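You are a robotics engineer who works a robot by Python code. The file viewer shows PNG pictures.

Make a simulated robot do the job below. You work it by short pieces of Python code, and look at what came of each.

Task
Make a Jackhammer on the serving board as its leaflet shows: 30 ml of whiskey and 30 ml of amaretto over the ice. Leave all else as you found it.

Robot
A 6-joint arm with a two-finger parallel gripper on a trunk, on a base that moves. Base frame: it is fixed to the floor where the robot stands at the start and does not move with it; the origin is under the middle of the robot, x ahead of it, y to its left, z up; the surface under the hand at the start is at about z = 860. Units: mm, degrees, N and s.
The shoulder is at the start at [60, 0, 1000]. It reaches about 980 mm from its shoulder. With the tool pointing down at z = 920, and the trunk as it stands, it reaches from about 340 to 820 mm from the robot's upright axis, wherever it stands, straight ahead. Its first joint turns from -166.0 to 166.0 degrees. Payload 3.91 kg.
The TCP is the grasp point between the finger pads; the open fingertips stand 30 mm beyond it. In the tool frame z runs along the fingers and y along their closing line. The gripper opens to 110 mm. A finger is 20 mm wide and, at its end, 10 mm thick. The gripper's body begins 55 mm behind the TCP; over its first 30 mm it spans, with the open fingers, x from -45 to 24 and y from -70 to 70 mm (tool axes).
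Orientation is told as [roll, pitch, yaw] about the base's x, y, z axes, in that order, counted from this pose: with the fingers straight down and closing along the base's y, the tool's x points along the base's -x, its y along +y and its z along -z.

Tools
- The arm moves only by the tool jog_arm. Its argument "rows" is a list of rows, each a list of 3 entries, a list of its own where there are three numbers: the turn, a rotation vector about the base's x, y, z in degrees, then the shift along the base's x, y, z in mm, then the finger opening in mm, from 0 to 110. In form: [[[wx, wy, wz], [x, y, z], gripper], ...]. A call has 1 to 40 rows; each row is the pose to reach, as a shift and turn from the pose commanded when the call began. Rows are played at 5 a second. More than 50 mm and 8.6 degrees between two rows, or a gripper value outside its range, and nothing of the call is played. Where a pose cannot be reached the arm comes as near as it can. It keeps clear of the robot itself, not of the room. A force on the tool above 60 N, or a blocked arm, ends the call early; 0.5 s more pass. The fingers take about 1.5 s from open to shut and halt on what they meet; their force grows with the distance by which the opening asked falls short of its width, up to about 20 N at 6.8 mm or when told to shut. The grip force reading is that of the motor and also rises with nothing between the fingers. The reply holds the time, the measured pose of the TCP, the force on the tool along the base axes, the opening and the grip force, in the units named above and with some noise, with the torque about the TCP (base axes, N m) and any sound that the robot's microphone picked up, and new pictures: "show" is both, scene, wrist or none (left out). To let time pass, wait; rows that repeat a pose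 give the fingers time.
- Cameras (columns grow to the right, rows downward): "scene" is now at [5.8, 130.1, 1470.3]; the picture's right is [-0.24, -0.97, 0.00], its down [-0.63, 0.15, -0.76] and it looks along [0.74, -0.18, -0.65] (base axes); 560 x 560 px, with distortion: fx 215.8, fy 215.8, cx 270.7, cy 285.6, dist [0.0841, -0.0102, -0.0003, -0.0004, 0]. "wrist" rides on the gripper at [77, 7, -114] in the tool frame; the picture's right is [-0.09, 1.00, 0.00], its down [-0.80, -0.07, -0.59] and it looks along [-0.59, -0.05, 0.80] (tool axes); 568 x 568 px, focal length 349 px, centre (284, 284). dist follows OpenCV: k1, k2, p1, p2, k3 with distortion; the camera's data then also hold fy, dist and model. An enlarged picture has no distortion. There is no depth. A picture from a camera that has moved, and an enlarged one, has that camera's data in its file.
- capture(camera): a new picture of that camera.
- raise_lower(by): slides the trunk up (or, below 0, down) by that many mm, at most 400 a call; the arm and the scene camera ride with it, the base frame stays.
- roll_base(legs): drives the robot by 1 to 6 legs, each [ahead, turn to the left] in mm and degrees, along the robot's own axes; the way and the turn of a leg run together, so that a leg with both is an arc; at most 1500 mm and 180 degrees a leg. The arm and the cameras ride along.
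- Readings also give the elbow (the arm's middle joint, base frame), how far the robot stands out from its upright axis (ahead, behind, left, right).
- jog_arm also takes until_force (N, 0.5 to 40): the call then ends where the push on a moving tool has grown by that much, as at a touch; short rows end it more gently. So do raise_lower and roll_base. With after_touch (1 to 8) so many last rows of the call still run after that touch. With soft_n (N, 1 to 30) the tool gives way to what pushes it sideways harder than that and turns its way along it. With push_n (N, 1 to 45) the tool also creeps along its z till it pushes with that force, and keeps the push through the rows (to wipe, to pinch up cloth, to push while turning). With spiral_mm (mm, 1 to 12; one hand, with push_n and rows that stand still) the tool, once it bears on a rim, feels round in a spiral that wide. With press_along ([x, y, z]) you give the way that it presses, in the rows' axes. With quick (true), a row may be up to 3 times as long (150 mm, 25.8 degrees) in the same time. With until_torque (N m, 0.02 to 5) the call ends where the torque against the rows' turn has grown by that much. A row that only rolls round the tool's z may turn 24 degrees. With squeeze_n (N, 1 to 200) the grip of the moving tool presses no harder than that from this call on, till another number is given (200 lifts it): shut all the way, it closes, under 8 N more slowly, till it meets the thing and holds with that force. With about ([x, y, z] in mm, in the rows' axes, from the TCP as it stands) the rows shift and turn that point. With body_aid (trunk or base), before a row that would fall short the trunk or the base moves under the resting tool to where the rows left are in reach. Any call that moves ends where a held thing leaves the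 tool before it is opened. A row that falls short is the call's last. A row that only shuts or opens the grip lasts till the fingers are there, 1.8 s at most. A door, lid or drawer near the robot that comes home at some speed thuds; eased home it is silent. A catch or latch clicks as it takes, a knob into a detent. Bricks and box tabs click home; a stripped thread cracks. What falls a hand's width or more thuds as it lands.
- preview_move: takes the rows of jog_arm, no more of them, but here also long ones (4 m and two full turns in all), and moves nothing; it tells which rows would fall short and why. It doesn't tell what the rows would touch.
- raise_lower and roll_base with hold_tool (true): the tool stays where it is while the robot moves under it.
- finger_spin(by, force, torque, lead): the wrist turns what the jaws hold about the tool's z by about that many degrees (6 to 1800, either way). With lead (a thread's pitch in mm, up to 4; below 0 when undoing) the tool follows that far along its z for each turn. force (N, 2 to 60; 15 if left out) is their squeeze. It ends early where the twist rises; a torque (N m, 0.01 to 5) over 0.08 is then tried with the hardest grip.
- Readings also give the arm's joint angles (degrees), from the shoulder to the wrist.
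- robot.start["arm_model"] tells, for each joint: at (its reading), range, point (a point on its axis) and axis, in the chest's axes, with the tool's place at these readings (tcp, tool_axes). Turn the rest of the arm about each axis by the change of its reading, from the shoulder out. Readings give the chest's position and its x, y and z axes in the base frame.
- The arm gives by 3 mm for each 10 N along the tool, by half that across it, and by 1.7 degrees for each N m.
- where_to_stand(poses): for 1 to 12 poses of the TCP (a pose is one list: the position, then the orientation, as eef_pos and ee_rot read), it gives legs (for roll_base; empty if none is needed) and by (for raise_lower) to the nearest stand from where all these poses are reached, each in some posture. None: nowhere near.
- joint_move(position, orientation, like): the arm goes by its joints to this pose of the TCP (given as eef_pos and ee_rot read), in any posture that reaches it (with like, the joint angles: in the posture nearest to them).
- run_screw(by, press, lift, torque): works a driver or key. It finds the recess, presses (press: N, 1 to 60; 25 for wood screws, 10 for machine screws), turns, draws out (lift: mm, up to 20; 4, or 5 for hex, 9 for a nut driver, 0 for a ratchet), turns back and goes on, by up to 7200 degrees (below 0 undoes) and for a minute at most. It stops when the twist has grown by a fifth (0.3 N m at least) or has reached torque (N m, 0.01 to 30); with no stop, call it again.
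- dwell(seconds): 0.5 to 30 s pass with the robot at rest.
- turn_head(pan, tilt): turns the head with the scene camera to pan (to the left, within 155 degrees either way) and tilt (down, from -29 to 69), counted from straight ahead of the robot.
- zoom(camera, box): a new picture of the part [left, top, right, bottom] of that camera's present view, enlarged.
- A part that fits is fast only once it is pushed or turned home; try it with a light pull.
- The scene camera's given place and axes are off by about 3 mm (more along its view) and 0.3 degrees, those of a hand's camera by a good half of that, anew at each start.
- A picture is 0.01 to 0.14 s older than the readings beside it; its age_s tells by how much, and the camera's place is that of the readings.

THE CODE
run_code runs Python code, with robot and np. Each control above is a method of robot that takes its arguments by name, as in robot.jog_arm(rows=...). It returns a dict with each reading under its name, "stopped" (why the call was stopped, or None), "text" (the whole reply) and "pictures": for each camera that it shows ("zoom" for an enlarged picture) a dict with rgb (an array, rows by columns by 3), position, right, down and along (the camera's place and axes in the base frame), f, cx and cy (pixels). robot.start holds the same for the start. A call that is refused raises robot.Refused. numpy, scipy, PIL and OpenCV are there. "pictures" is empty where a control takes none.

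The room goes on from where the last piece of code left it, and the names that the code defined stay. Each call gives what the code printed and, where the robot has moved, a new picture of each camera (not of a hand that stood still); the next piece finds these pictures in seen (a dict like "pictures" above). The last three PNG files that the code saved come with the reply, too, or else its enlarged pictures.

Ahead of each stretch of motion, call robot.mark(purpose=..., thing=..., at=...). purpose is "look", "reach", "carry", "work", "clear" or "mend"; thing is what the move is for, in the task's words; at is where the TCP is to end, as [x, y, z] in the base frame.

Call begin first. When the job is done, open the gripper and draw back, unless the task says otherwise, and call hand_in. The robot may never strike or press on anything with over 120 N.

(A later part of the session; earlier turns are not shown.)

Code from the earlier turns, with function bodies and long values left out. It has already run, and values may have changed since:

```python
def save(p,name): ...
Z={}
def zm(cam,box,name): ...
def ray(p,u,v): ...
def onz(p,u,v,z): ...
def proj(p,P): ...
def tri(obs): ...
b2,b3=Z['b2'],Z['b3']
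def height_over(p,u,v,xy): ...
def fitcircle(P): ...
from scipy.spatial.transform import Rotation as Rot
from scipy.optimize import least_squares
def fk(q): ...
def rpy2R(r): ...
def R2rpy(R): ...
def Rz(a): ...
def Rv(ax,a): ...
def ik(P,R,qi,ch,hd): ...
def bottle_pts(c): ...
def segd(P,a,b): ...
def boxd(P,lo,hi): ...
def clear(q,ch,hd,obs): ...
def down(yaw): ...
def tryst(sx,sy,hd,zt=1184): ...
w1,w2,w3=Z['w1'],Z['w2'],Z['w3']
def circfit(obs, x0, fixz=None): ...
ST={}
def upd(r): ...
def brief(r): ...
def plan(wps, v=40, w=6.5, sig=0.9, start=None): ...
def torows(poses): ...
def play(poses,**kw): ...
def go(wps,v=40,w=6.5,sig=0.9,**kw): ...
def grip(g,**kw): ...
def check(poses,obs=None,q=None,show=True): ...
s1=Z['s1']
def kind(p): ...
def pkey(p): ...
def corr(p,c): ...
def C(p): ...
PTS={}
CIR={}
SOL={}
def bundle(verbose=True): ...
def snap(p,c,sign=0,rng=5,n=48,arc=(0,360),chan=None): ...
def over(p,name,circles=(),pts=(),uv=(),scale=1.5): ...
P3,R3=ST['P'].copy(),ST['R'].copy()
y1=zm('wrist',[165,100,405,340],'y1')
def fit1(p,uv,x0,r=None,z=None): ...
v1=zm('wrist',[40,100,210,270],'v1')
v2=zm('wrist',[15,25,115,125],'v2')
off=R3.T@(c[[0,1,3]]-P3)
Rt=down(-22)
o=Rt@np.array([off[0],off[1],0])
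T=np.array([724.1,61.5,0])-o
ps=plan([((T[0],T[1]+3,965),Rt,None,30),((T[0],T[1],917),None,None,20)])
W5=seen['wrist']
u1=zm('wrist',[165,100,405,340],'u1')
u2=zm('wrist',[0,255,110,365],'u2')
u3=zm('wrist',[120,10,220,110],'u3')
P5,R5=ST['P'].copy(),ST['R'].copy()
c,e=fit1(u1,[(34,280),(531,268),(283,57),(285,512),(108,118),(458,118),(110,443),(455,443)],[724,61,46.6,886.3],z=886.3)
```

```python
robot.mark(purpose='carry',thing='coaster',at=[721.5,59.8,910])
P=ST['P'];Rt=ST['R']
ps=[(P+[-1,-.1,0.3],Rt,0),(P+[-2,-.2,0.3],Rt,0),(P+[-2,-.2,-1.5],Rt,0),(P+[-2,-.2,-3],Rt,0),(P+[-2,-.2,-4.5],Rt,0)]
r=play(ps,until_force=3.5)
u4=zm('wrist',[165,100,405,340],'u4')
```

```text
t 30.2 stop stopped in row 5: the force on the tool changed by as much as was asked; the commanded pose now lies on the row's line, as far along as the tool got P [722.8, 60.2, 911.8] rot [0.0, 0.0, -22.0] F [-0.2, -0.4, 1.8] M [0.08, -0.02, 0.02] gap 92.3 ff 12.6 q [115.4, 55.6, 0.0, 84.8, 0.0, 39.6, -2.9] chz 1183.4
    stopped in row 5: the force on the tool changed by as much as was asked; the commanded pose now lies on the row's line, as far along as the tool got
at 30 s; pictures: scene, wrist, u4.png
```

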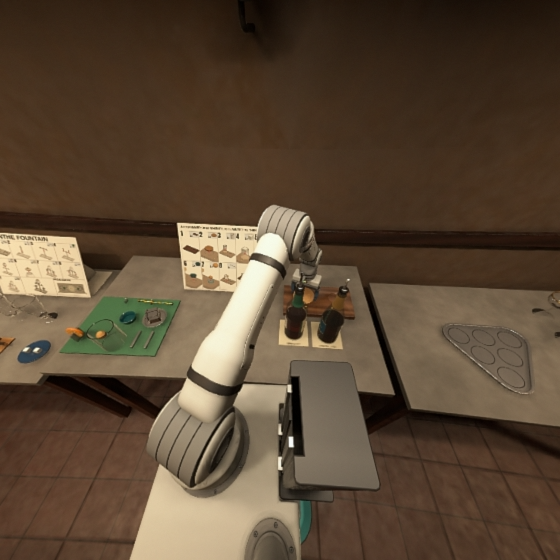

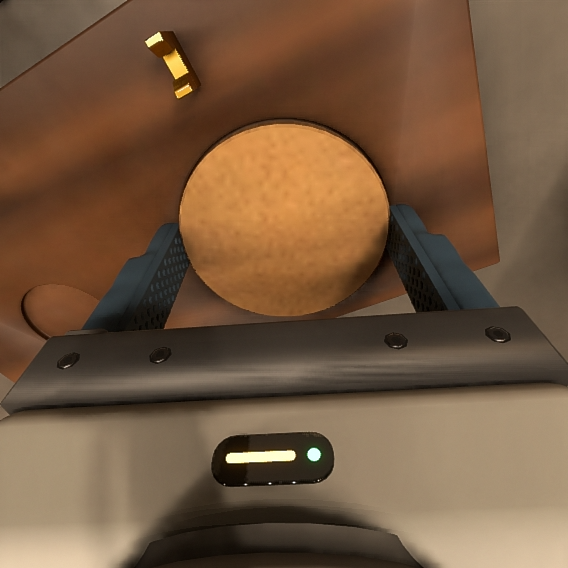

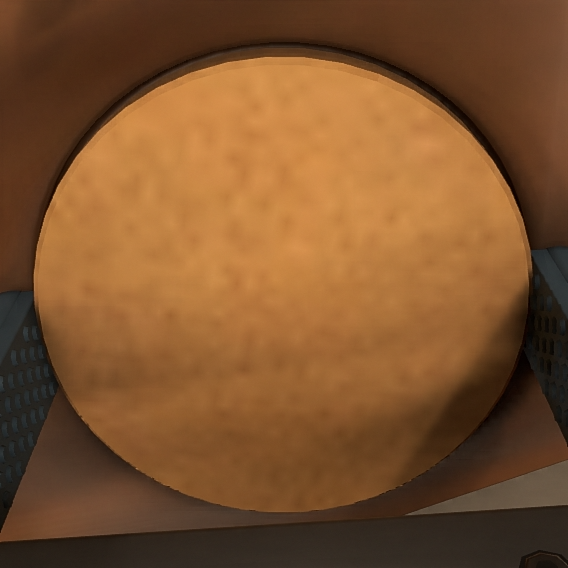

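```python
robot.mark(purpose='clear',thing='coaster',at=[720,75,1000])
P=ST['P'].copy()
r=grip(108)
r=go([(P+[0,0,40],None,110,25),((720,75,1000),down(-20),110,35)])
W6=seen['wrist'] if False else robot.capture(camera='wrist')['pictures']['wrist']
uv=proj(C(W6),[723,61,885])[0];t1=zm('wrist',[uv[0]-90,uv[1]-90,uv[0]+90,uv[1]+90],'t1')
t2=zm('scene',[273,265,366,358],'t2')
```

```text
t 31.0 stop None P [722.8, 60.3, 911.9] rot [0.0, 0.0, -22.0] F [0.8, 0.4, 1.7] M [0.0, -0.01, -0.01] gap 108.2 ff 0.0 q [115.4, 55.6, 0.0, 84.7, 0.1, 39.6, -3.0] chz 1183.5
    mean force: [0.21, 0.46, 0.91]
t 32.8 stop None P [718.8, 74.7, 999.6] rot [0.0, -0.2, -20.3] F [1.7, -0.4, -0.6] M [-0.04, 0.01, 0.0] gap 108.5 ff 0.1 q [114.3, 46.0, 0.0, 87.8, 0.1, 46.0, -3.7] chz 1183.5
at 33 s; pictures: scene, wrist, t1.png, t2.png
```

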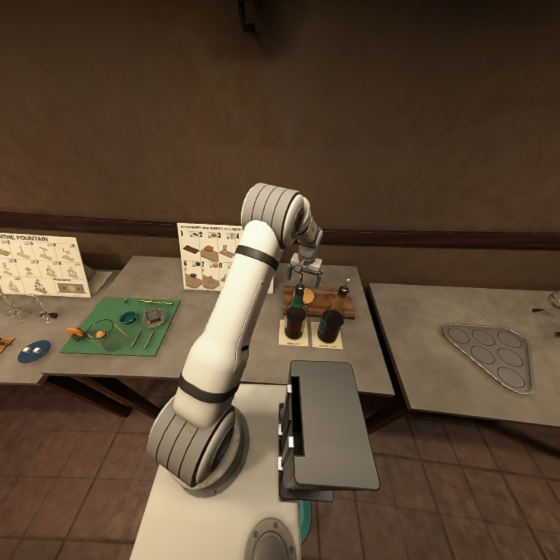

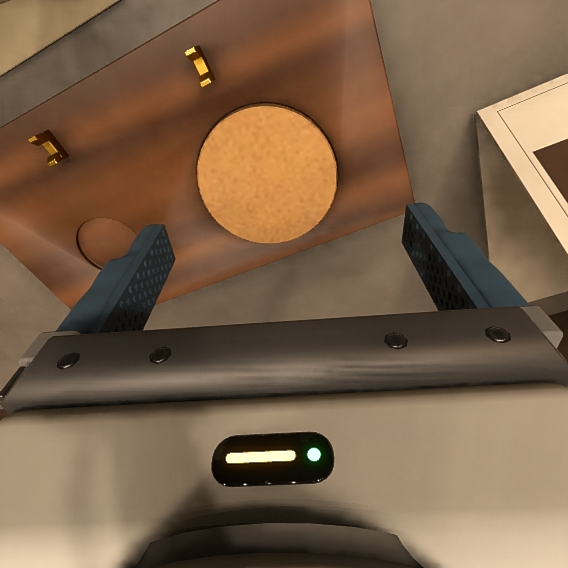

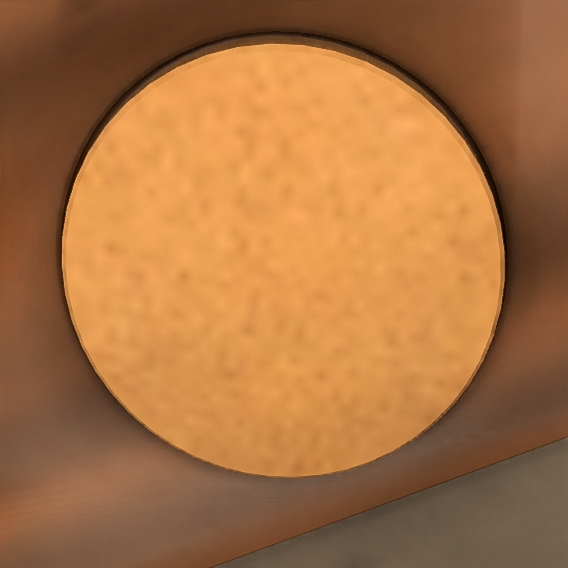

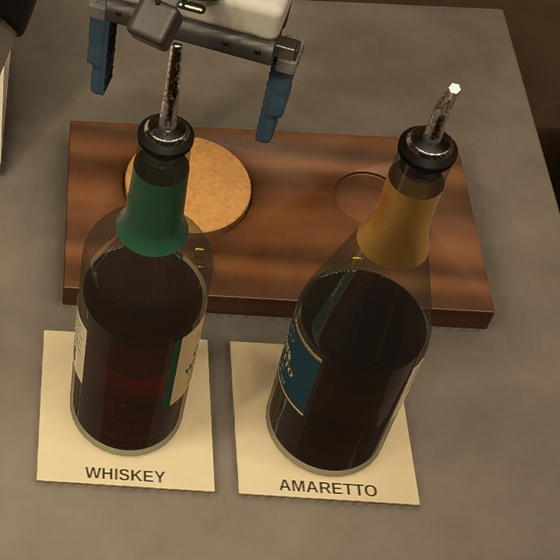

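```python
CIR['coast2']=[(t1,[tuple(u) for u in snap(t1,[723,61,46.7,886],sign=-1,rng=7,n=24,chan=[1,0,0])]),(t2,[(195,138),(225,148),(245,168),(251,190),(243,212),(225,227),(208,232),(126,172)])]
SOL['coast2']=np.array([723,61,46.7,886.])
t3=zm('wrist',[5,105,95,195],'t3');t4=zm('wrist',[155,20,245,110],'t4')
bundle(False);print(SOL['coast2'],SOL['rec1'],SOL['coaster'])
print(fit1(t1,CIR['coast2'][0][1],SOL['coast2'],r=46.7))
over(t2,'o1',[SOL['coast2'],SOL['rec1'],SOL['rec2']])
```

```text
{'scene': [2.4, 0.2, -0.92, -0.05, 0.03, 0.22], 'wrist': [0.96, -0.06, 0.0, -0.01, -0.09, -0.06]}
[723.5  60.8  47.1 883.4] [723.7  61.   48.7 877.3] [599.9 883.4  46.7 875.6]
(array([722.8,  61.1,  46.7, 885.5]), 0.13)
at 33 s; pictures: t3.png, t4.png, o1.png
```

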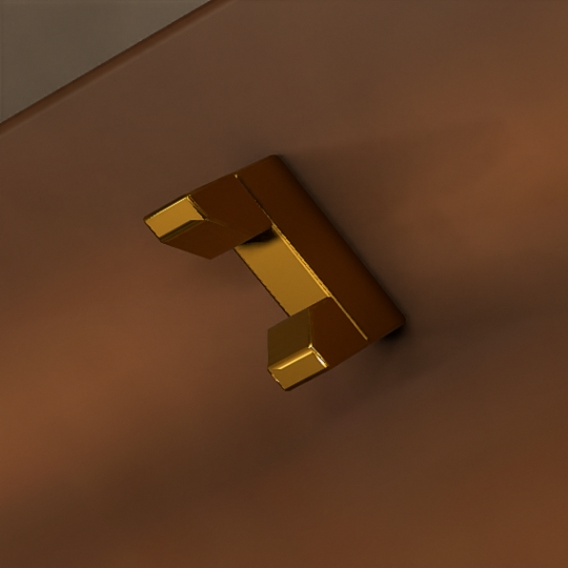

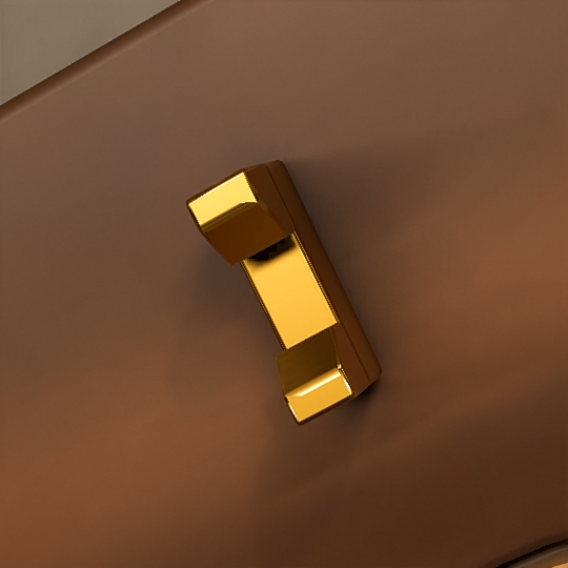

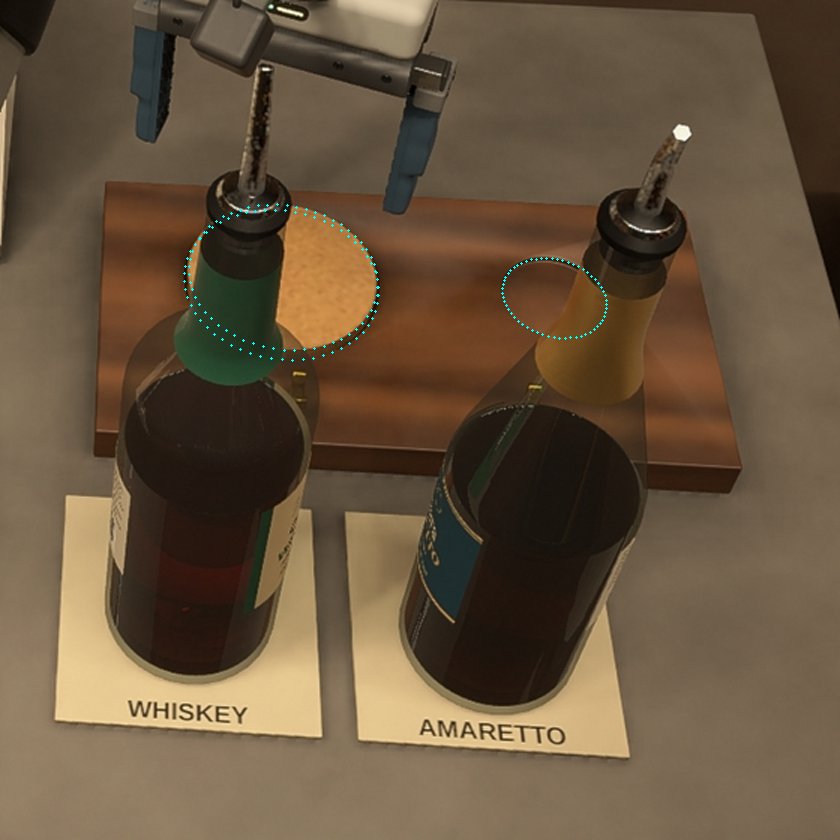

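```python
robot.mark(purpose='reach',thing='glass',at=[481,792,944])
ps=plan([((690,250,1020),down(-4),110),((560,600,1045),down(30),None),((481,790,1035),down(48),None)],v=45);check(ps)
r=play(ps)
W7=robot.capture(camera='wrist')['pictures']['wrist']
uv=proj(C(W7),[481,792,964])[0];g1=zm('wrist',[uv[0]-110,uv[1]-130,uv[0]+110,uv[1]+90],'g1')
```

```text
20 rows; ik err 0.0 max dq 5.6 {'fore': (66, 0), 'wrist': (100, 2), 'body': (79, 2), 'cam': (46, 2)} end q [34.6 38.3  0.  96.6  0.  45.1  7.8]
t 37.2 stop None P [482.2, 789.4, 1036.0] rot [-0.3, 0.1, 48.2] F [0.0, -0.6, 0.0] M [0.03, -0.01, 0.02] gap 108.5 ff 0.0 q [34.4, 38.3, 0.0, 96.4, -0.4, 45.4, 8.1] chz 1183.5
at 37 s; pictures: scene, wrist, g1.png
```

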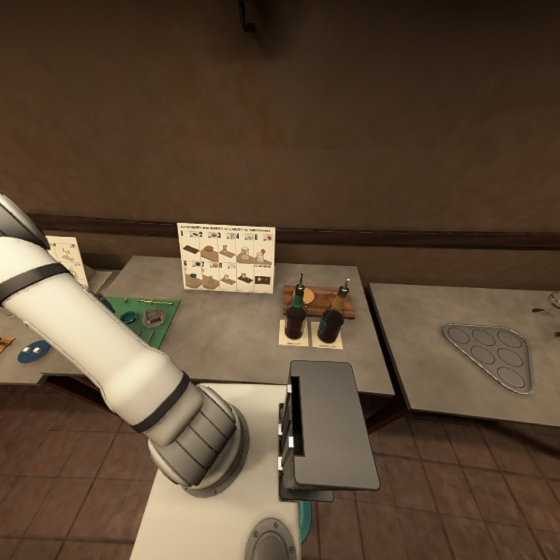

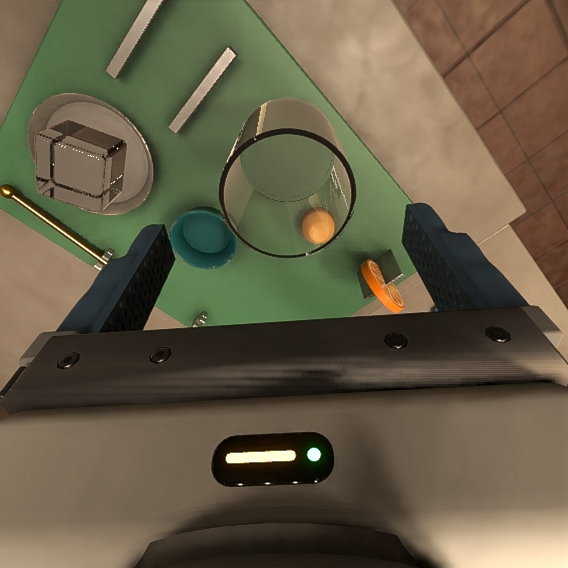

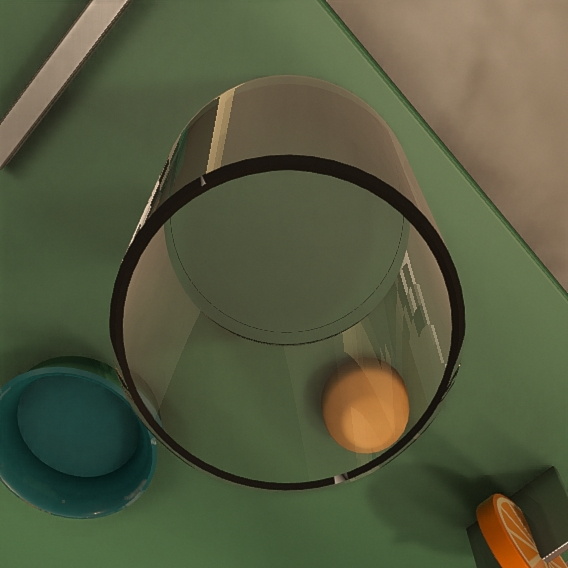

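```python
uo=snap(g1,[481.2,791.7,39,964],sign=1,rng=6,n=36);ui=snap(g1,[481.2,791.7,36,964],sign=-1,rng=6,n=36)
CIR['rim']=CIR['rim'][:3]+[(g1,[tuple((a+b)/2) for a,b in zip(uo,ui)])]
PTS['stirR']+=[(W7,8.5,191)]
bundle(False);print(SOL['rim'])
zr=SOL['rim'][3];co=fit1(g1,uo,SOL['rim'],z=zr);ci=fit1(g1,ui,SOL['rim'],z=zr);print(co,ci)
g2=zm('wrist',[20,85,165,230],'g2')
g3=zm('wrist',[225,90,350,215],'g3')
over(g3,'o1',[co[0],ci[0],[*co[0][:2],ci[0][2],879],[*co[0][:2],co[0][2],864]])
```

```text
{'scene': [2.4, 0.11, -1.05, -0.06, 0.04, 0.23], 'wrist': [0.99, 0.01, 0.37, 0.01, -0.13, -0.08]}
[481.3 791.7  37.4 964. ]
(array([481.2, 791.7,  38.7, 964. ]), 0.54) (array([481.3, 791.9,  36.5, 964. ]), 0.56)
at 37 s; pictures: g2.png, g3.png, o1.png
```

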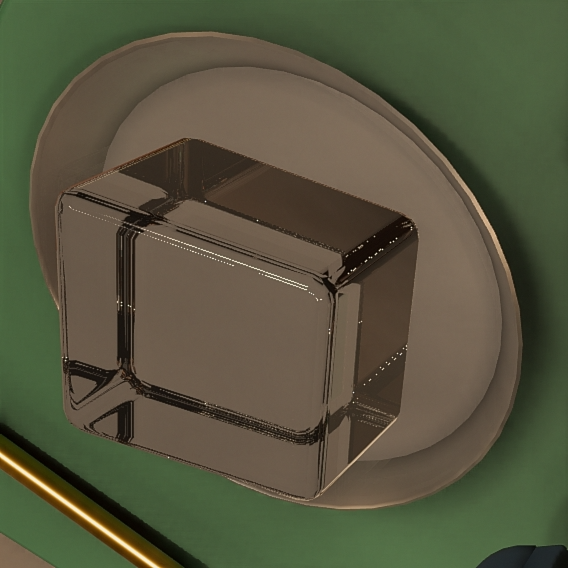

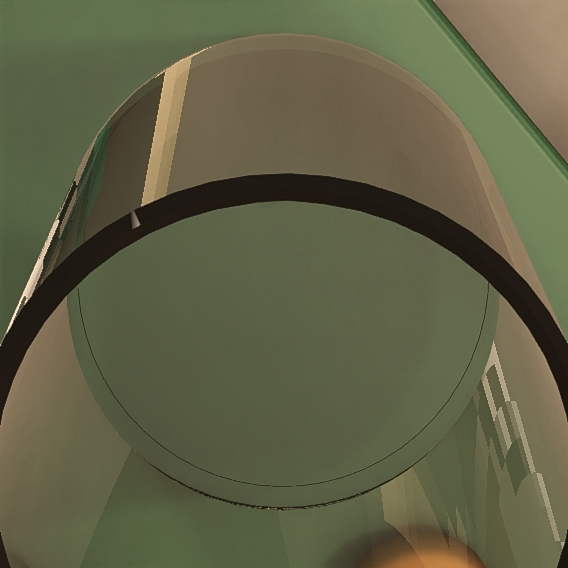

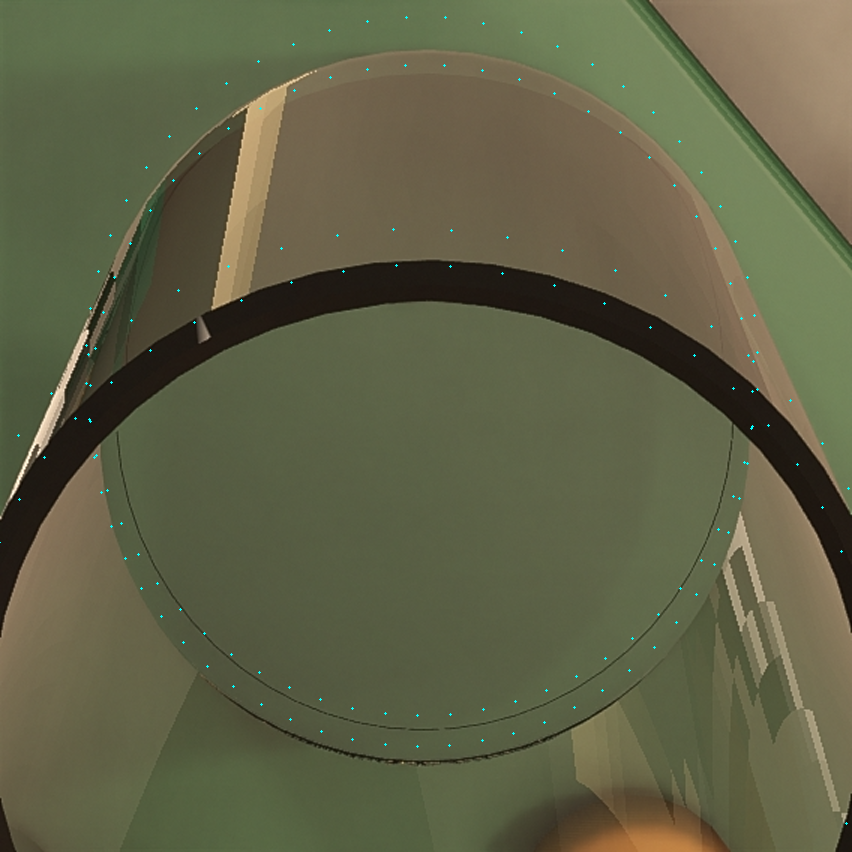

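```python
print(g1['position'],g3['position'])
g1=zm('wrist',[177,68,397,288],'g1');print(g1['position'])
def snapfit(p,c,sign,rngs=(18,6,3),z=None,r=None,**kw):
    c=np.array(c,float)
    for rng in rngs:
        uv=snap(p,c,sign=sign,rng=rng,**kw);c,e=fit1(p,uv,c,z=z,r=r)
    return c,e,uv
co,e,uo=snapfit(g1,[482.5,793,39,964],1,z=964,n=36);print(co,e)
ci,e,ui=snapfit(g1,co-[0,0,3,0],-1,rngs=(8,4),z=964,n=36);print(ci,e)
CIR['rim']=CIR['rim'][:3]+[(g1,[tuple((a+b)/2) for a,b in zip(uo,ui)])]
PTS['stirR']=PTS['stirR'][:3]
bundle();zr=SOL['rim'][3];co,e=fit1(g1,uo,SOL['rim'],z=zr);ci,e=fit1(g1,ui,SOL['rim'],z=zr);print(co,ci)
over(g3,'o1',[co,ci,[*co[:2],ci[2],879],[*co[:2],co[2],864]]);over(g1,'o2',[co,ci],uv=uo+ui)
```

```text
[ 424.9  738.7 1149.3] [ 424.9  738.7 1149.3]
[ 424.9  738.7 1149.3]
[481.7 792.9  37.9 964. ] 0.14
[482.1 793.3  35.4 964. ] 0.04
stirR [664.5 644.5 871.3] [ 0.  -0.1 -0.6  0.3  0.1 -0.7]
stirL [670.3 784.  881.5] [ 1.2 -0.5  0.1 -1.  -0.4 -1.   0.  -0.3  1.1 -0.5  0.2  0.9]
matFL [442.  965.9 863.4] [-0.2  0.1 -1.  -0.7 -0.4 -0.2 -0.6  0.3]
matBR [690.4 618.9 862.4] [ 0.7  0.3 -0.6  0. ]
matBL [698.3 955.  867.2] [-0.2 -0.4 -0.1  0.5  0.6  0.8]
plateF [480.6 925.2 907.5] [ 0.7 -0.7  0.3  0.2  2.2  0.3 -0.7 -0.6]
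wtip [ 556.1  110.2 1190.9] [ 0.3 -0.3  0.1  0.3 -0.5  0.1]
bFR [ 615.8 -144.3  882.8] [-0.1 -0.4  0.7  0.1 -0.1  0.6]
bFL [628.  153.4 878. ] [-0.6 -0.5  1.2  0.1]
bBL [787.4 148.2 878.8] [ 0.5  0.4 -0.1 -0.  -1.5  0.1 -0.1  0. ]
acardFR [481.1 -73.8 862. ] [-0.8  0.5  0.1  0.2  0.2 -1.3  0.  -0.1]
wcardFL [489.6 169.8 859.7] [-0.4 -1.2  0.6  0.   0.1  0.5]
acardFL [485.9  40.5 860.5] [-0.2  1.2 -0.2 -1.1  0.4  0.4  0.7  0.2]
plateB [520.2 923.7 908.4] [ 0.1 -0.1 -0.   0.1]
r1a [638.1  61.7 879.5] [-0.4 -0.6  0.4  0.3]
r1b [655.9  60.7 879.6] [ 0.3  0.8 -0.3 -0.4]
r1t [637.8  55.8 894.5] [-0.3 -0.4  0.3  0.2]
r1u [655.5  55.1 894.5] [-0.  -0.1  0.1  0.1]
coaster [600.3 883.   46.7 875.5] [1.1, 1.2, 0.6]
rec1 [723.3  60.5  48.6 877.6] [1.1, 1.6, 0.9, 1.2]
rim [482.7 792.8  37.4 961.9] [1.3, 1.6, 0.5, 0.8]
rec2 [718.3 -75.   25.5 878. ] [0.9, 0.9, 1.6]
coast2 [723.   60.3  47.1 883.8] [0.7, 0.5]
{'scene': [2.68, 0.65, -0.87, -0.03, 0.04, 0.24], 'wrist': [0.22, 0.07, -0.19, 0.02, -0.08, -0.03]}
[482.5 792.6  38.5 961.9] [482.9 793.1  36.  961.9]
at 37 s; pictures: g1.png, o1.png, o2.png
```

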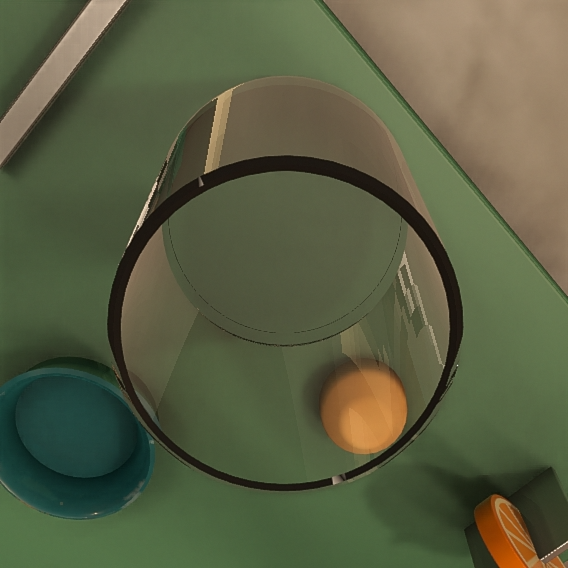

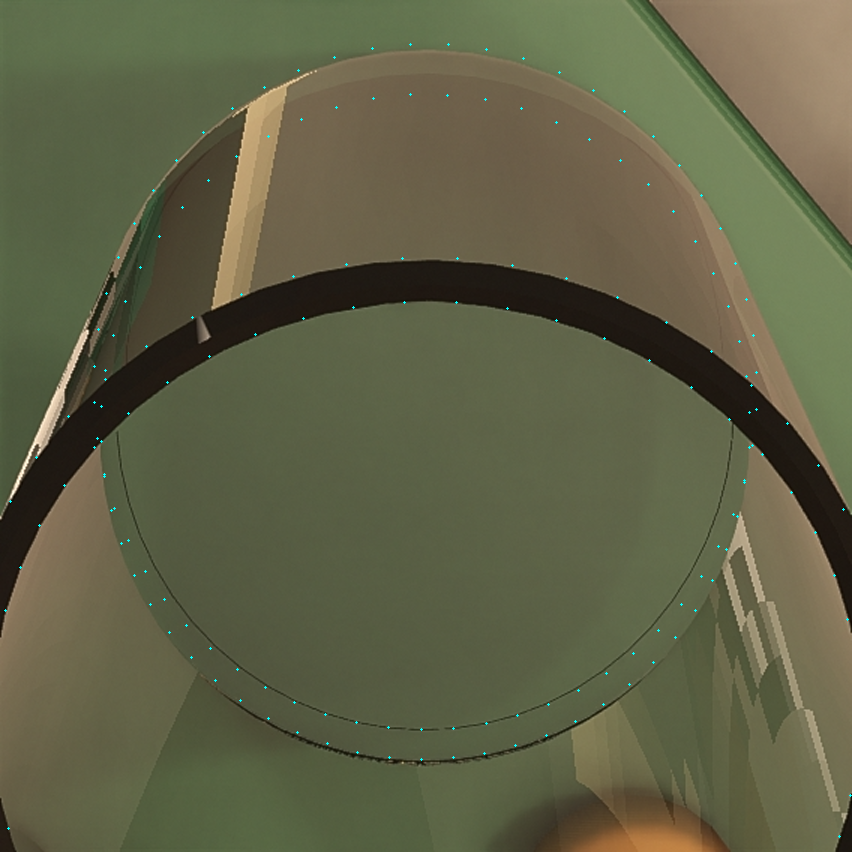

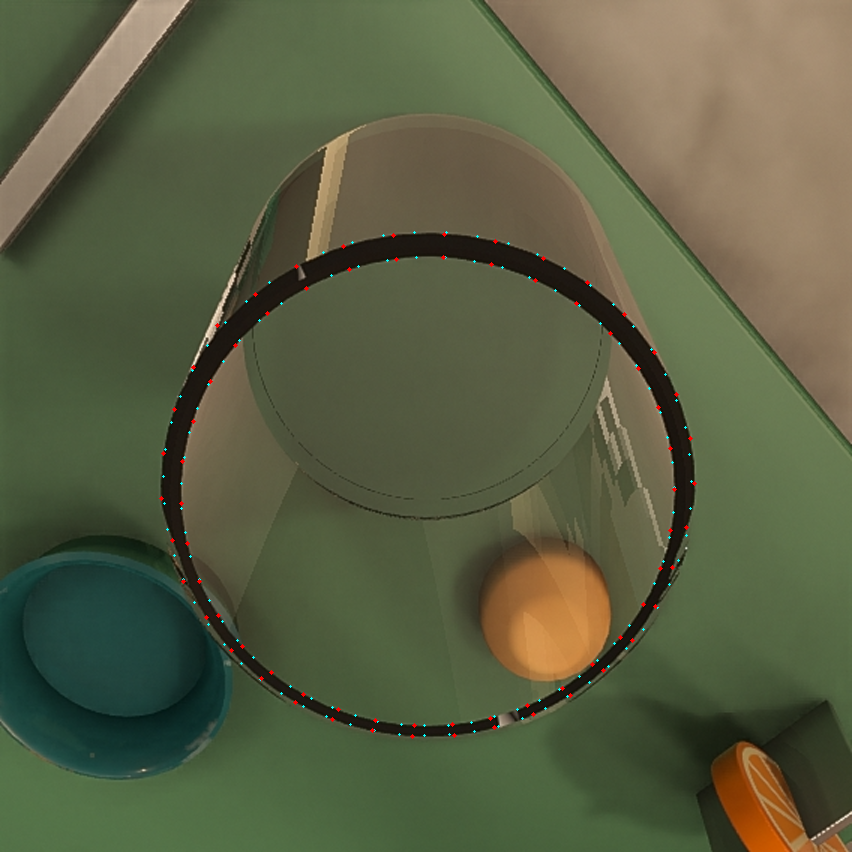

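```python
robot.mark(purpose='reach',thing='glass',at=[482.7,792.8,938])
r=go([((482.7,792.8,995),down(48),104,30),((482.7,792.8,938),None,104,25)])
r=grip(0,squeeze_n=200)
Pg,Rg=ST['P'].copy(),ST['R'].copy()
g4=zm('wrist',[110,110,460,460],'g4')
```

```text
t 39.0 stop None P [480.3, 795.2, 939.0] rot [0.0, -0.2, 48.1] F [0.2, -0.2, 0.2] M [0.04, -0.02, -0.01] gap 104.3 ff 0.2 q [34.2, 48.2, 0.0, 96.3, 0.0, 35.3, 8.1] chz 1183.5
t 40.4 stop None P [480.9, 795.4, 937.1] rot [0.2, 0.0, 48.0] F [-0.8, -0.3, 0.7] M [0.01, -0.01, -0.02] gap 77.6 ff 20.4 q [34.2, 48.3, 0.0, 95.9, 0.3, 35.8, 7.9] chz 1183.5
    mean force: [0.26, -0.26, 0.59]
at 40 s; pictures: scene, wrist, g4.png
```

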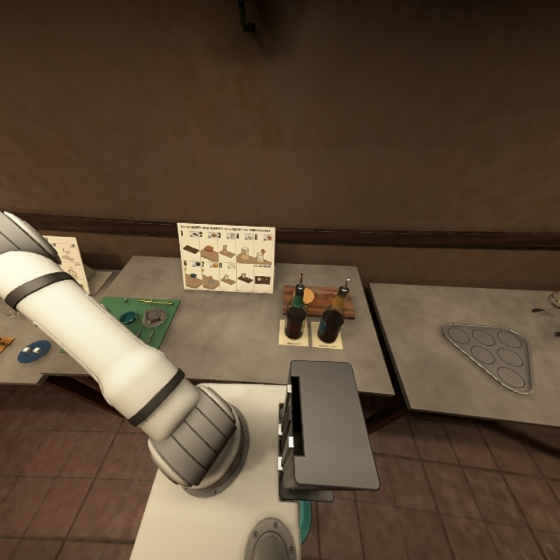

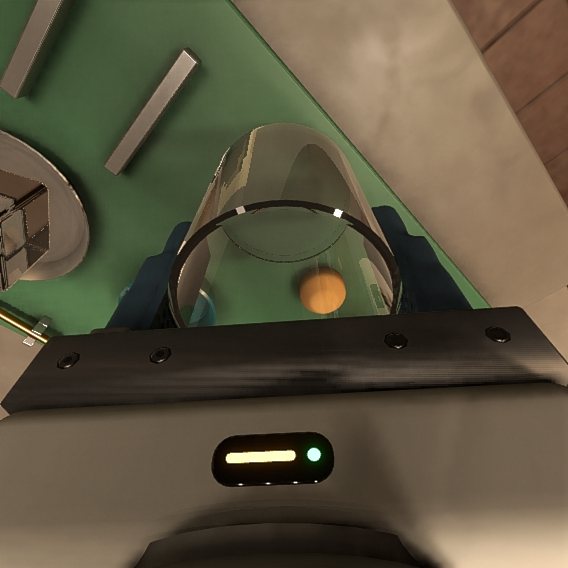

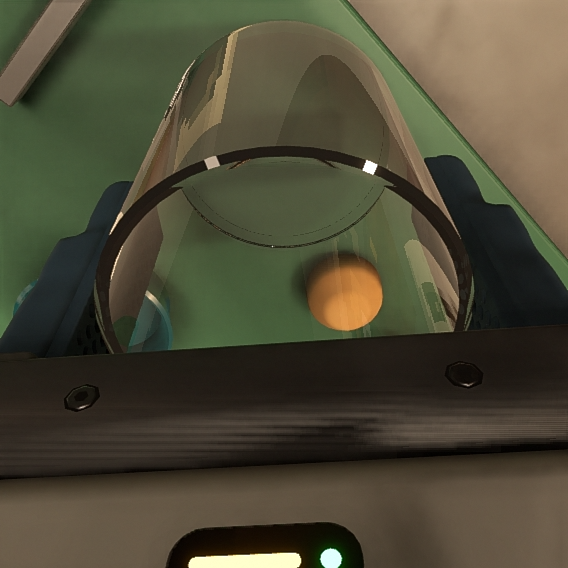

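```python
ST['Pc']=np.array([481.6,793.4,937.3]);ST['Rc']=down(48)
def plan_from(): return (ST['Pc'],ST['Rc'],ST['g'])
_plan=plan
def plan(wps,v=40,w=6.5,sig=0.9,start=None): return _plan(wps,v,w,sig,start or plan_from())
def torows(poses):
    return [[[float(x) for x in np.degrees(Rot.from_matrix(R@ST['Rc'].T).as_rotvec())],[float(x) for x in (P-ST['Pc'])],float(g)] for P,R,g in poses]
def play(poses,quiet=False,**kw):
    while poses:
        part,poses=poses[:40],poses[40:]
        r=upd(robot.jog_arm(rows=torows(part),**kw));ST['g']=part[-1][2]
        if not quiet or r['stopped']: brief(r)
        if r['stopped']:
            L=[(ST['Pc'],ST['Rc'])]+[p[:2] for p in part];best=None
            for (a,Ra),(b,Rb) in zip(L[:-1],L[1:]):
                t=np.clip((ST['P']-a)@(b-a)/max((b-a)@(b-a),1e-9),0,1);X=a+t*(b-a);d=np.linalg.norm(X-ST['P'])
                if best is None or d<best[0]:best=(d,X,Rb)
            ST['Pc'],ST['Rc']=best[1],best[2];break
        ST['Pc'],ST['Rc']=np.array(part[-1][0],float),part[-1][1]
    if not quiet: print('   err',ST['P']-ST['Pc'],np.degrees(Rot.from_matrix(ST['R']@ST['Rc'].T).as_rotvec()))
    return r
def go(wps,v=40,w=6.5,sig=0.9,**kw): return play(plan(wps,v,w,sig),**kw)
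g4=zm('wrist',[110,110,460,460],'g4')
c,e=fit1(g4,[(95,290),(112,228),(160,176),(211,155),(278,146),(335,152),(400,176),(450,220),(473,280)],[482,793,39,962],r=38.8);print(c,e)
offg=Rg.T@(c[[0,1,3]]-Pg);print(offg)
Rt=down(-22);T=np.array([723.2,60.6,0])-Rt@[offg[0],offg[1],0];zT=937.1+(885-864);print(T,zT)
robot.mark(purpose='carry',thing='glass',at=[T[0],T[1],zT])
ps=plan([((483,790,1040),None,None,30),((580,580,1060),down(28),None),((690,280,1040),down(-4),None),((T[0],T[1]+10,1010),Rt,None,35),((T[0],T[1],zT+8),None,None,18)],v=42);check(ps);
```

```text
[480.9 795.5  38.8 962.2] 0.15
[ -0.1   0.2 -25.1]
[723.   60.5   0. ] 958.1
29 rows; ik err 0.0 max dq 5.0 {'fore': (51, 28), 'wrist': (104, 22), 'body': (80, 22), 'cam': (50, 22)} end q [115.4  50.5   0.   85.1   0.   44.4  -3. ]
at 40 s; pictures: g4.png
```

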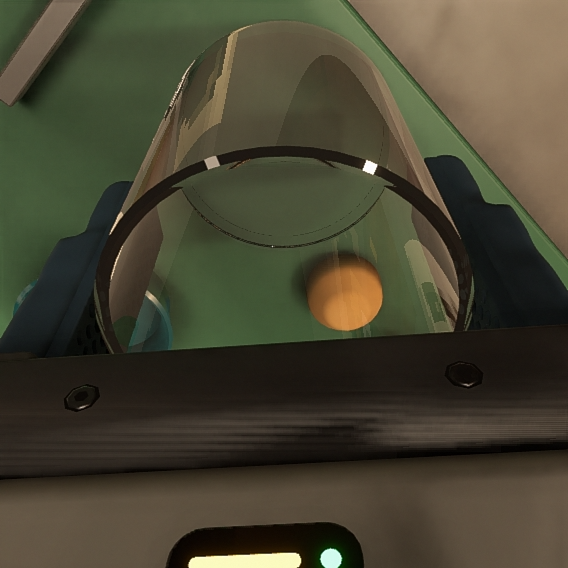

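```python
r=play(ps)
r=go([((T[0],T[1],zT-6),None,None,3)],sig=.3,until_force=4)
h1=zm('scene',[273,255,366,348],'h1')
```

```text
t 46.5 stop None P [722.8, 60.7, 966.4] rot [0.0, -0.2, -22.1] F [-0.1, 0.6, -3.4] M [0.03, 0.02, -0.02] gap 77.5 ff 20.7 q [115.3, 50.1, 0.0, 85.7, 0.2, 44.0, -3.0] chz 1183.5
   err [-0.2  0.2  0.3] [-0.1 -0.2 -0.1]
t 48.2 stop stopped in row 6: the force on the tool changed by as much as was asked; the commanded pose now lies on the row's line, as far along as the tool got P [723.1, 59.5, 959.0] rot [0.0, -0.2, -22.1] F [0.8, 0.6, -0.8] M [-0.01, -0.01, 0.01] gap 77.5 ff 19.3 q [115.3, 51.1, 0.0, 85.4, 0.2, 43.3, -3.1] chz 1183.5
    stopped in row 6: the force on the tool changed by as much as was asked; the commanded pose now lies on the row's line, as far along as the tool got
   err [ 0.1 -1.   0. ] [-0.1 -0.2 -0.1]
at 48 s; pictures: scene, wrist, h1.png
```

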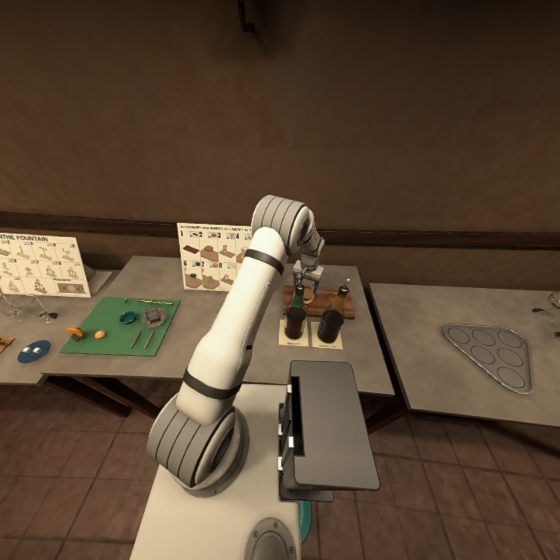

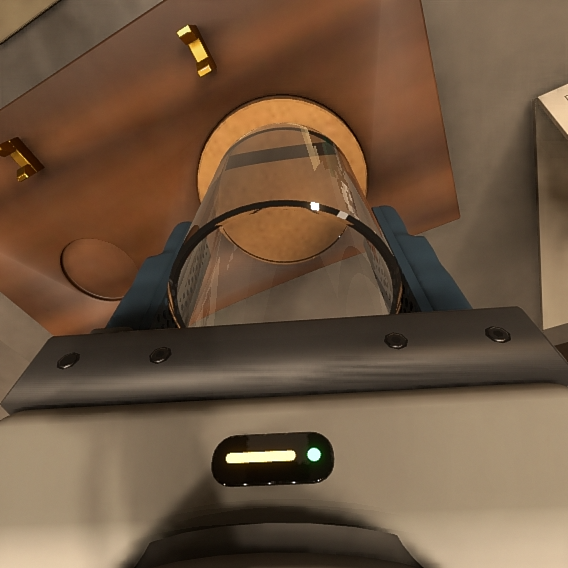

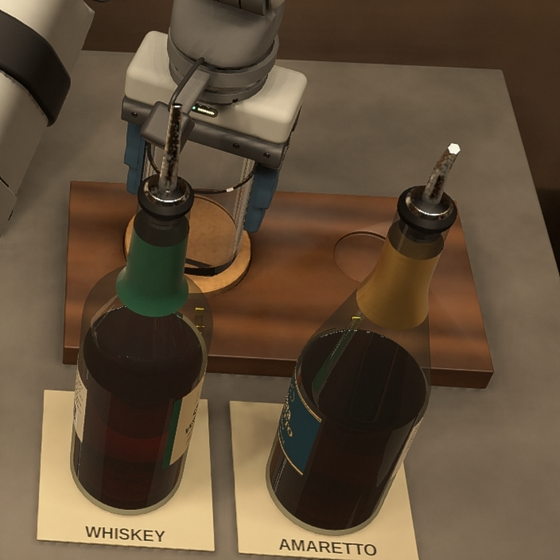

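```python
def cubepts(x):
    cx,cy,yaw,a,z0=x[:5];h=x[5] if len(x)>5 else a
    return np.array([Rz(yaw)@[sx*a/2,sy*a/2,zz]+[cx,cy,z0] for zz in (0,h) for sx,sy in [(-1,-1),(1,-1),(1,1),(-1,1)]])
cobs=[(g2,[(56,194),(339,280),(318,503),(65,424),(186,137),(421,219),(400,419)]),(w1,[(162,218),(256,155),(358,283),(268,342),(318,130),(409,252)])]
def f(x):
    out=[]
    for p,L in cobs:
        U=proj(C(p),cubepts(x))
        for u in L: d=U-u;out.append(d[np.argmin((d**2).sum(1))])
    return np.concatenate(out)
best=min((least_squares(f,[592,690,y,44,868,44]) for y in (-40,-25,-10,10,25,40)),key=lambda s:s.cost);print(best.x,best.fun)
CUBE=best.x
over(Z['s5'],'o1',pts=cubepts(CUBE));over(g2,'o2',pts=cubepts(CUBE))
zm('wrist',[90,190,230,345],'f1');
```

```text
[587.5 685.9  22.4  43.4 871.9  40.8] [ 2.2 -5.8 -5.9  4.  -0.3  0.8  4.   1.1 -1.4 -2.2  0.5  1.6  0.4  1.8
 -0.8  3.7  0.7  0.8  1.5 -1.4 -2.1 -0.8 -0.   0.1  2.3 -3.1]
at 48 s; pictures: o1.png, o2.png, f1.png
```

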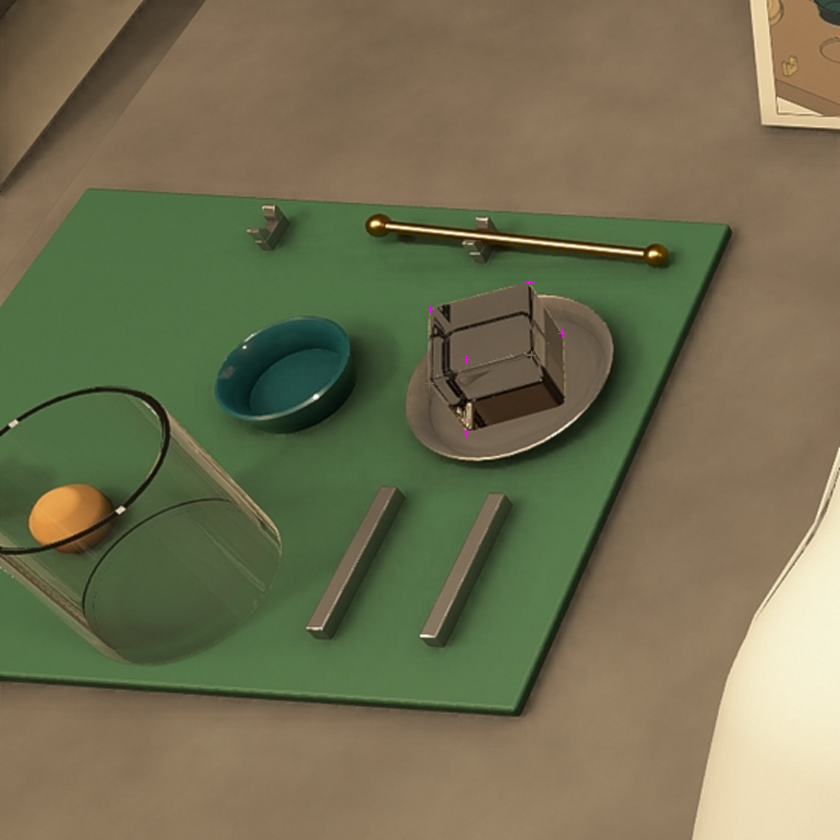

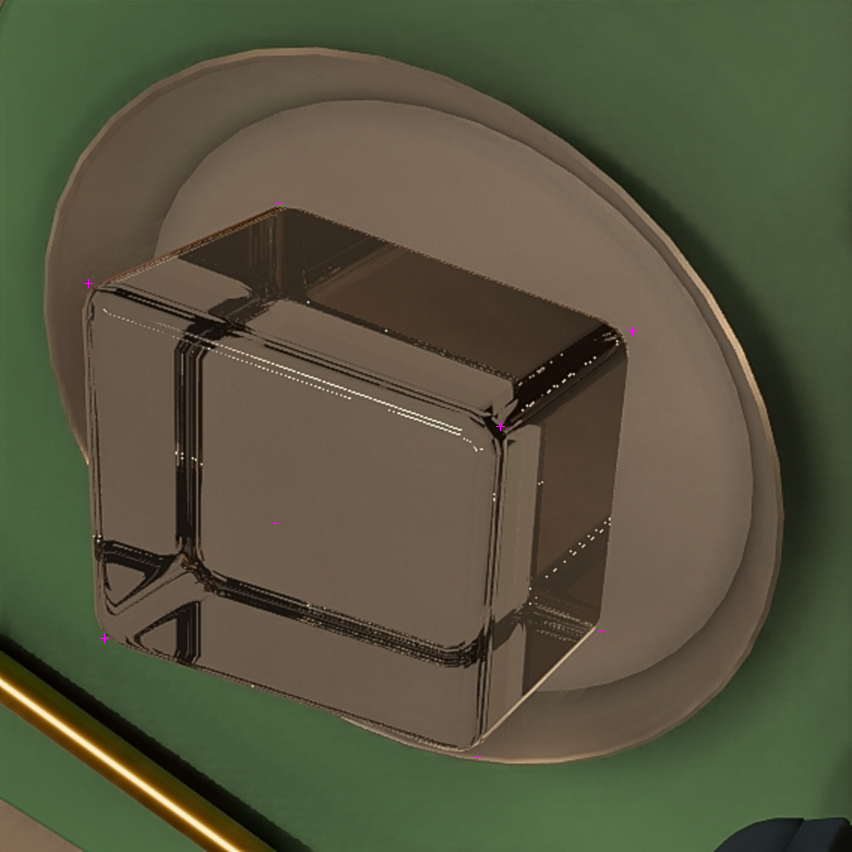

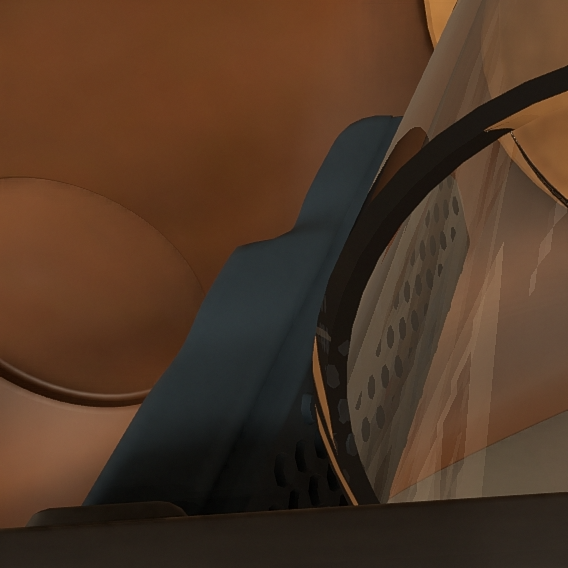

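```python
f1=Z['f1'];q=C(f1)
for u,v in [(403,116),(365,117),(345,131),(297,228),(240,246),(178,358),(88,503)]:
    o,d=ray(q,u,v);o=ST['R'].T@(o-ST['P']);d=ST['R'].T@d;print(o+d*(10-o[0])/d[0])
GL=np.array([723.2,59.7]);ZRIM=984.
robot.mark(purpose='clear',thing='glass',at=[723,60,1035])
P=ST['Pc'].copy()
r=grip(100)
ps=plan([(P+[0,0,85],None,100,30),((690,280,1045),down(-4),80),((610,580,1010),down(18),72),((587,684,985),down(22.4),72,30)],v=45);check(ps)
robot.mark(purpose='reach',thing='ice cube',at=[587.5,686,933])
r=play(ps)
```

```text
[ 10.  -38.7  26. ]
[ 10.  -43.5  26.6]
[ 10.  -45.1  23.2]
[ 10.  -44.6   1.1]
[ 10.  -49.8  -1.7]
[ 10.  -49.5 -20.9]
[ 10.  -50.  -39.9]
t 48.9 stop None P [724.9, 61.3, 956.8] rot [0.0, -0.2, -22.1] F [0.8, 0.6, 0.1] M [0.0, 0.01, 0.01] gap 99.5 ff 0.1 q [115.2, 51.1, 0.0, 85.4, 0.2, 43.3, -3.0] chz 1183.5
    mean force: [0.07, 0.06, -0.63]
22 rows; ik err 0.0 max dq 5.1 {'fore': (49, 0), 'wrist': (104, 5), 'body': (93, 0), 'cam': (47, 5)} end q [49.9 42.2  0.  99.   0.  38.8 18.1]
t 53.7 stop None P [585.9, 684.7, 983.6] rot [0.1, 0.1, 22.3] F [-0.1, 1.2, 0.2] M [-0.01, 0.02, -0.02] gap 71.9 ff 0.1 q [49.8, 42.2, 0.0, 99.0, 0.4, 38.7, 17.9] chz 1183.5
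   err [-1.1  0.7 -1.4] [ 0.1  0.1 -0.1]
at 54 s; pictures: scene, wrist
```

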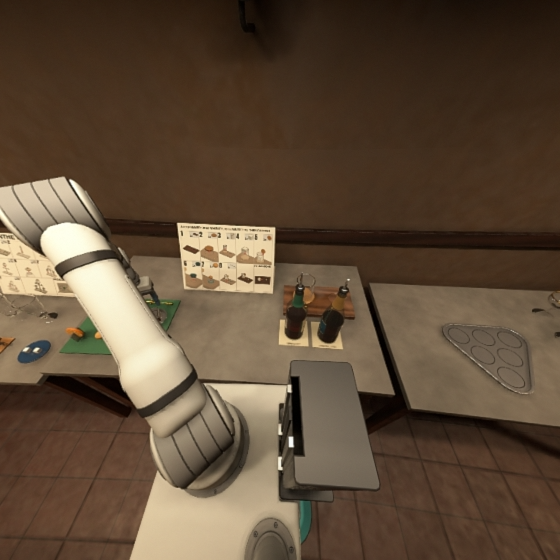

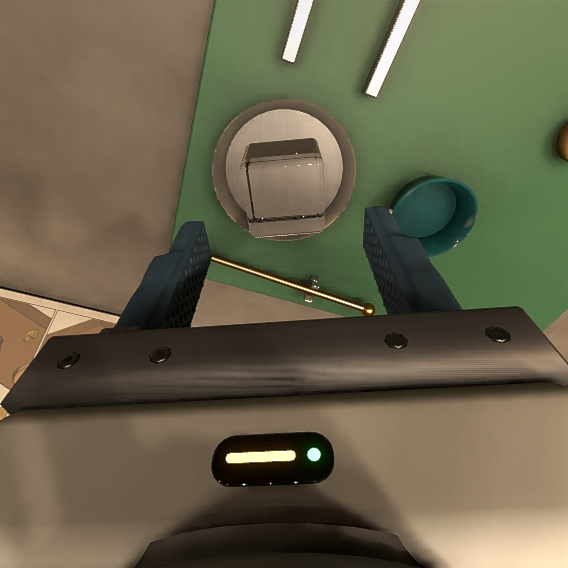

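```python
i1=zm('wrist',[225,125,345,245],'i1');i2=zm('scene',[273,255,366,348],'i2');i3=zm('wrist',[375,160,495,280],'i3')
```

```text
at 54 s; pictures: i1.png, i2.png, i3.png
```

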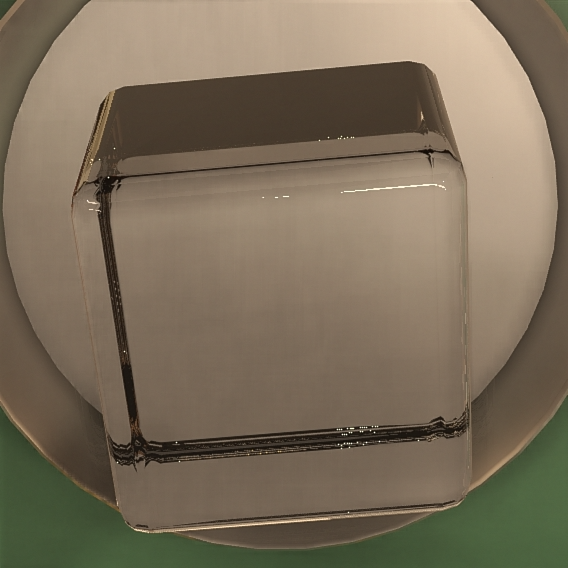

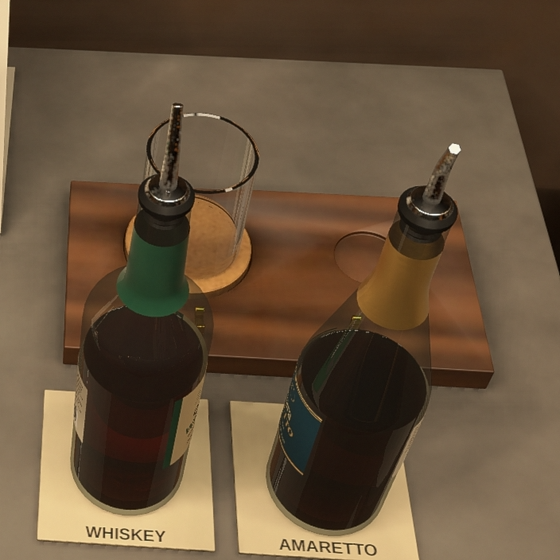

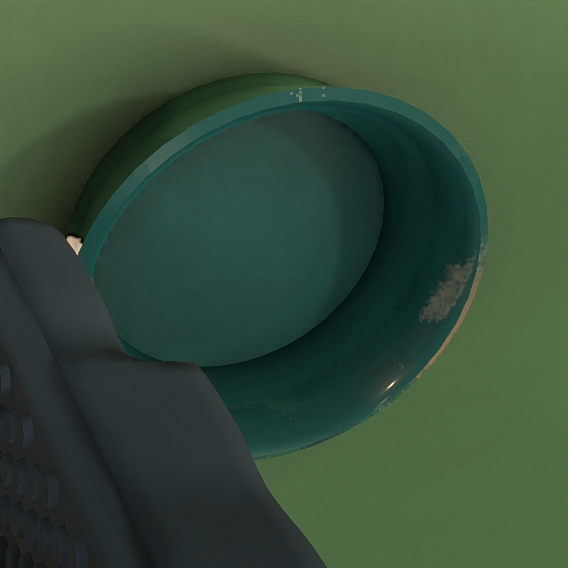

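```python
sil=[(i1,[(130,85),(270,73),(405,62),(72,205),(95,355),(120,505),(160,532),(310,521),(440,510),(471,480),(469,330),(466,185),(100,112),(84,160),(440,88),(455,140),(125,526),(465,503)]),
(g2,[(58,215),(60,310),(63,400),(85,432),(200,466),(300,497),(335,484),(385,432),(403,390),(412,300),(418,240),(395,208),(300,175),(205,142),(165,147),(85,181)]),
(w1,[(175,208),(240,166),(300,135),(330,145),(400,238),(395,262),(285,331),(250,326),(175,238)])]
def f(x):
    cx,cy,yaw,a,z0,rr=x;R=Rz(yaw);c=np.array([cx,cy,z0+a/2]);out=[]
    for p,L in sil:
        q=C(p)
        for u,v in L:
            o,d=ray(q,u,v);t0=(c-o)@d;X=(o+np.linspace(t0-40,t0+40,400)[:,None]*d-c)@R
            qq=abs(X)-(a/2-rr);out.append((np.linalg.norm(np.maximum(qq,0),axis=1)+np.minimum(qq.max(1),0)-rr).min())
    return np.array(out)
s=least_squares(f,[587.5,686,22.4,43,870,3],diff_step=1e-4);print(s.x,s.fun);CUBE=s.x
c,e,uv=snapfit(i2,[723.2,60,37.5,984],0,rngs=(3,),z=984,r=37.5);print(c,e)
over(i2,'o1',[[723.2,60,37.5,984],[723.2,60,38.8,886],[723.2,60,36.2,901.5]])
```

```text
[587.8 686.1  22.1  44.  870.9   2.4] [-0.7 -0.7 -0.8 -0.3 -0.3 -0.4  0.7  0.7  0.6  0.4  0.4  0.3 -0.8 -0.7
 -0.  -0.1  0.2  0.6 -0.   0.2  0.3 -0.3 -0.8 -1.  -0.  -0.3 -0.1 -0.3
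 -0.5  1.   0.6  0.3  0.3  0.3  0.6  0.2  0.9  0.4 -0.3  0.2  0.1 -0.2
 -0.6]
[722.6  60.8  37.5 984. ] 0.59
at 54 s; pictures: o1.png
```

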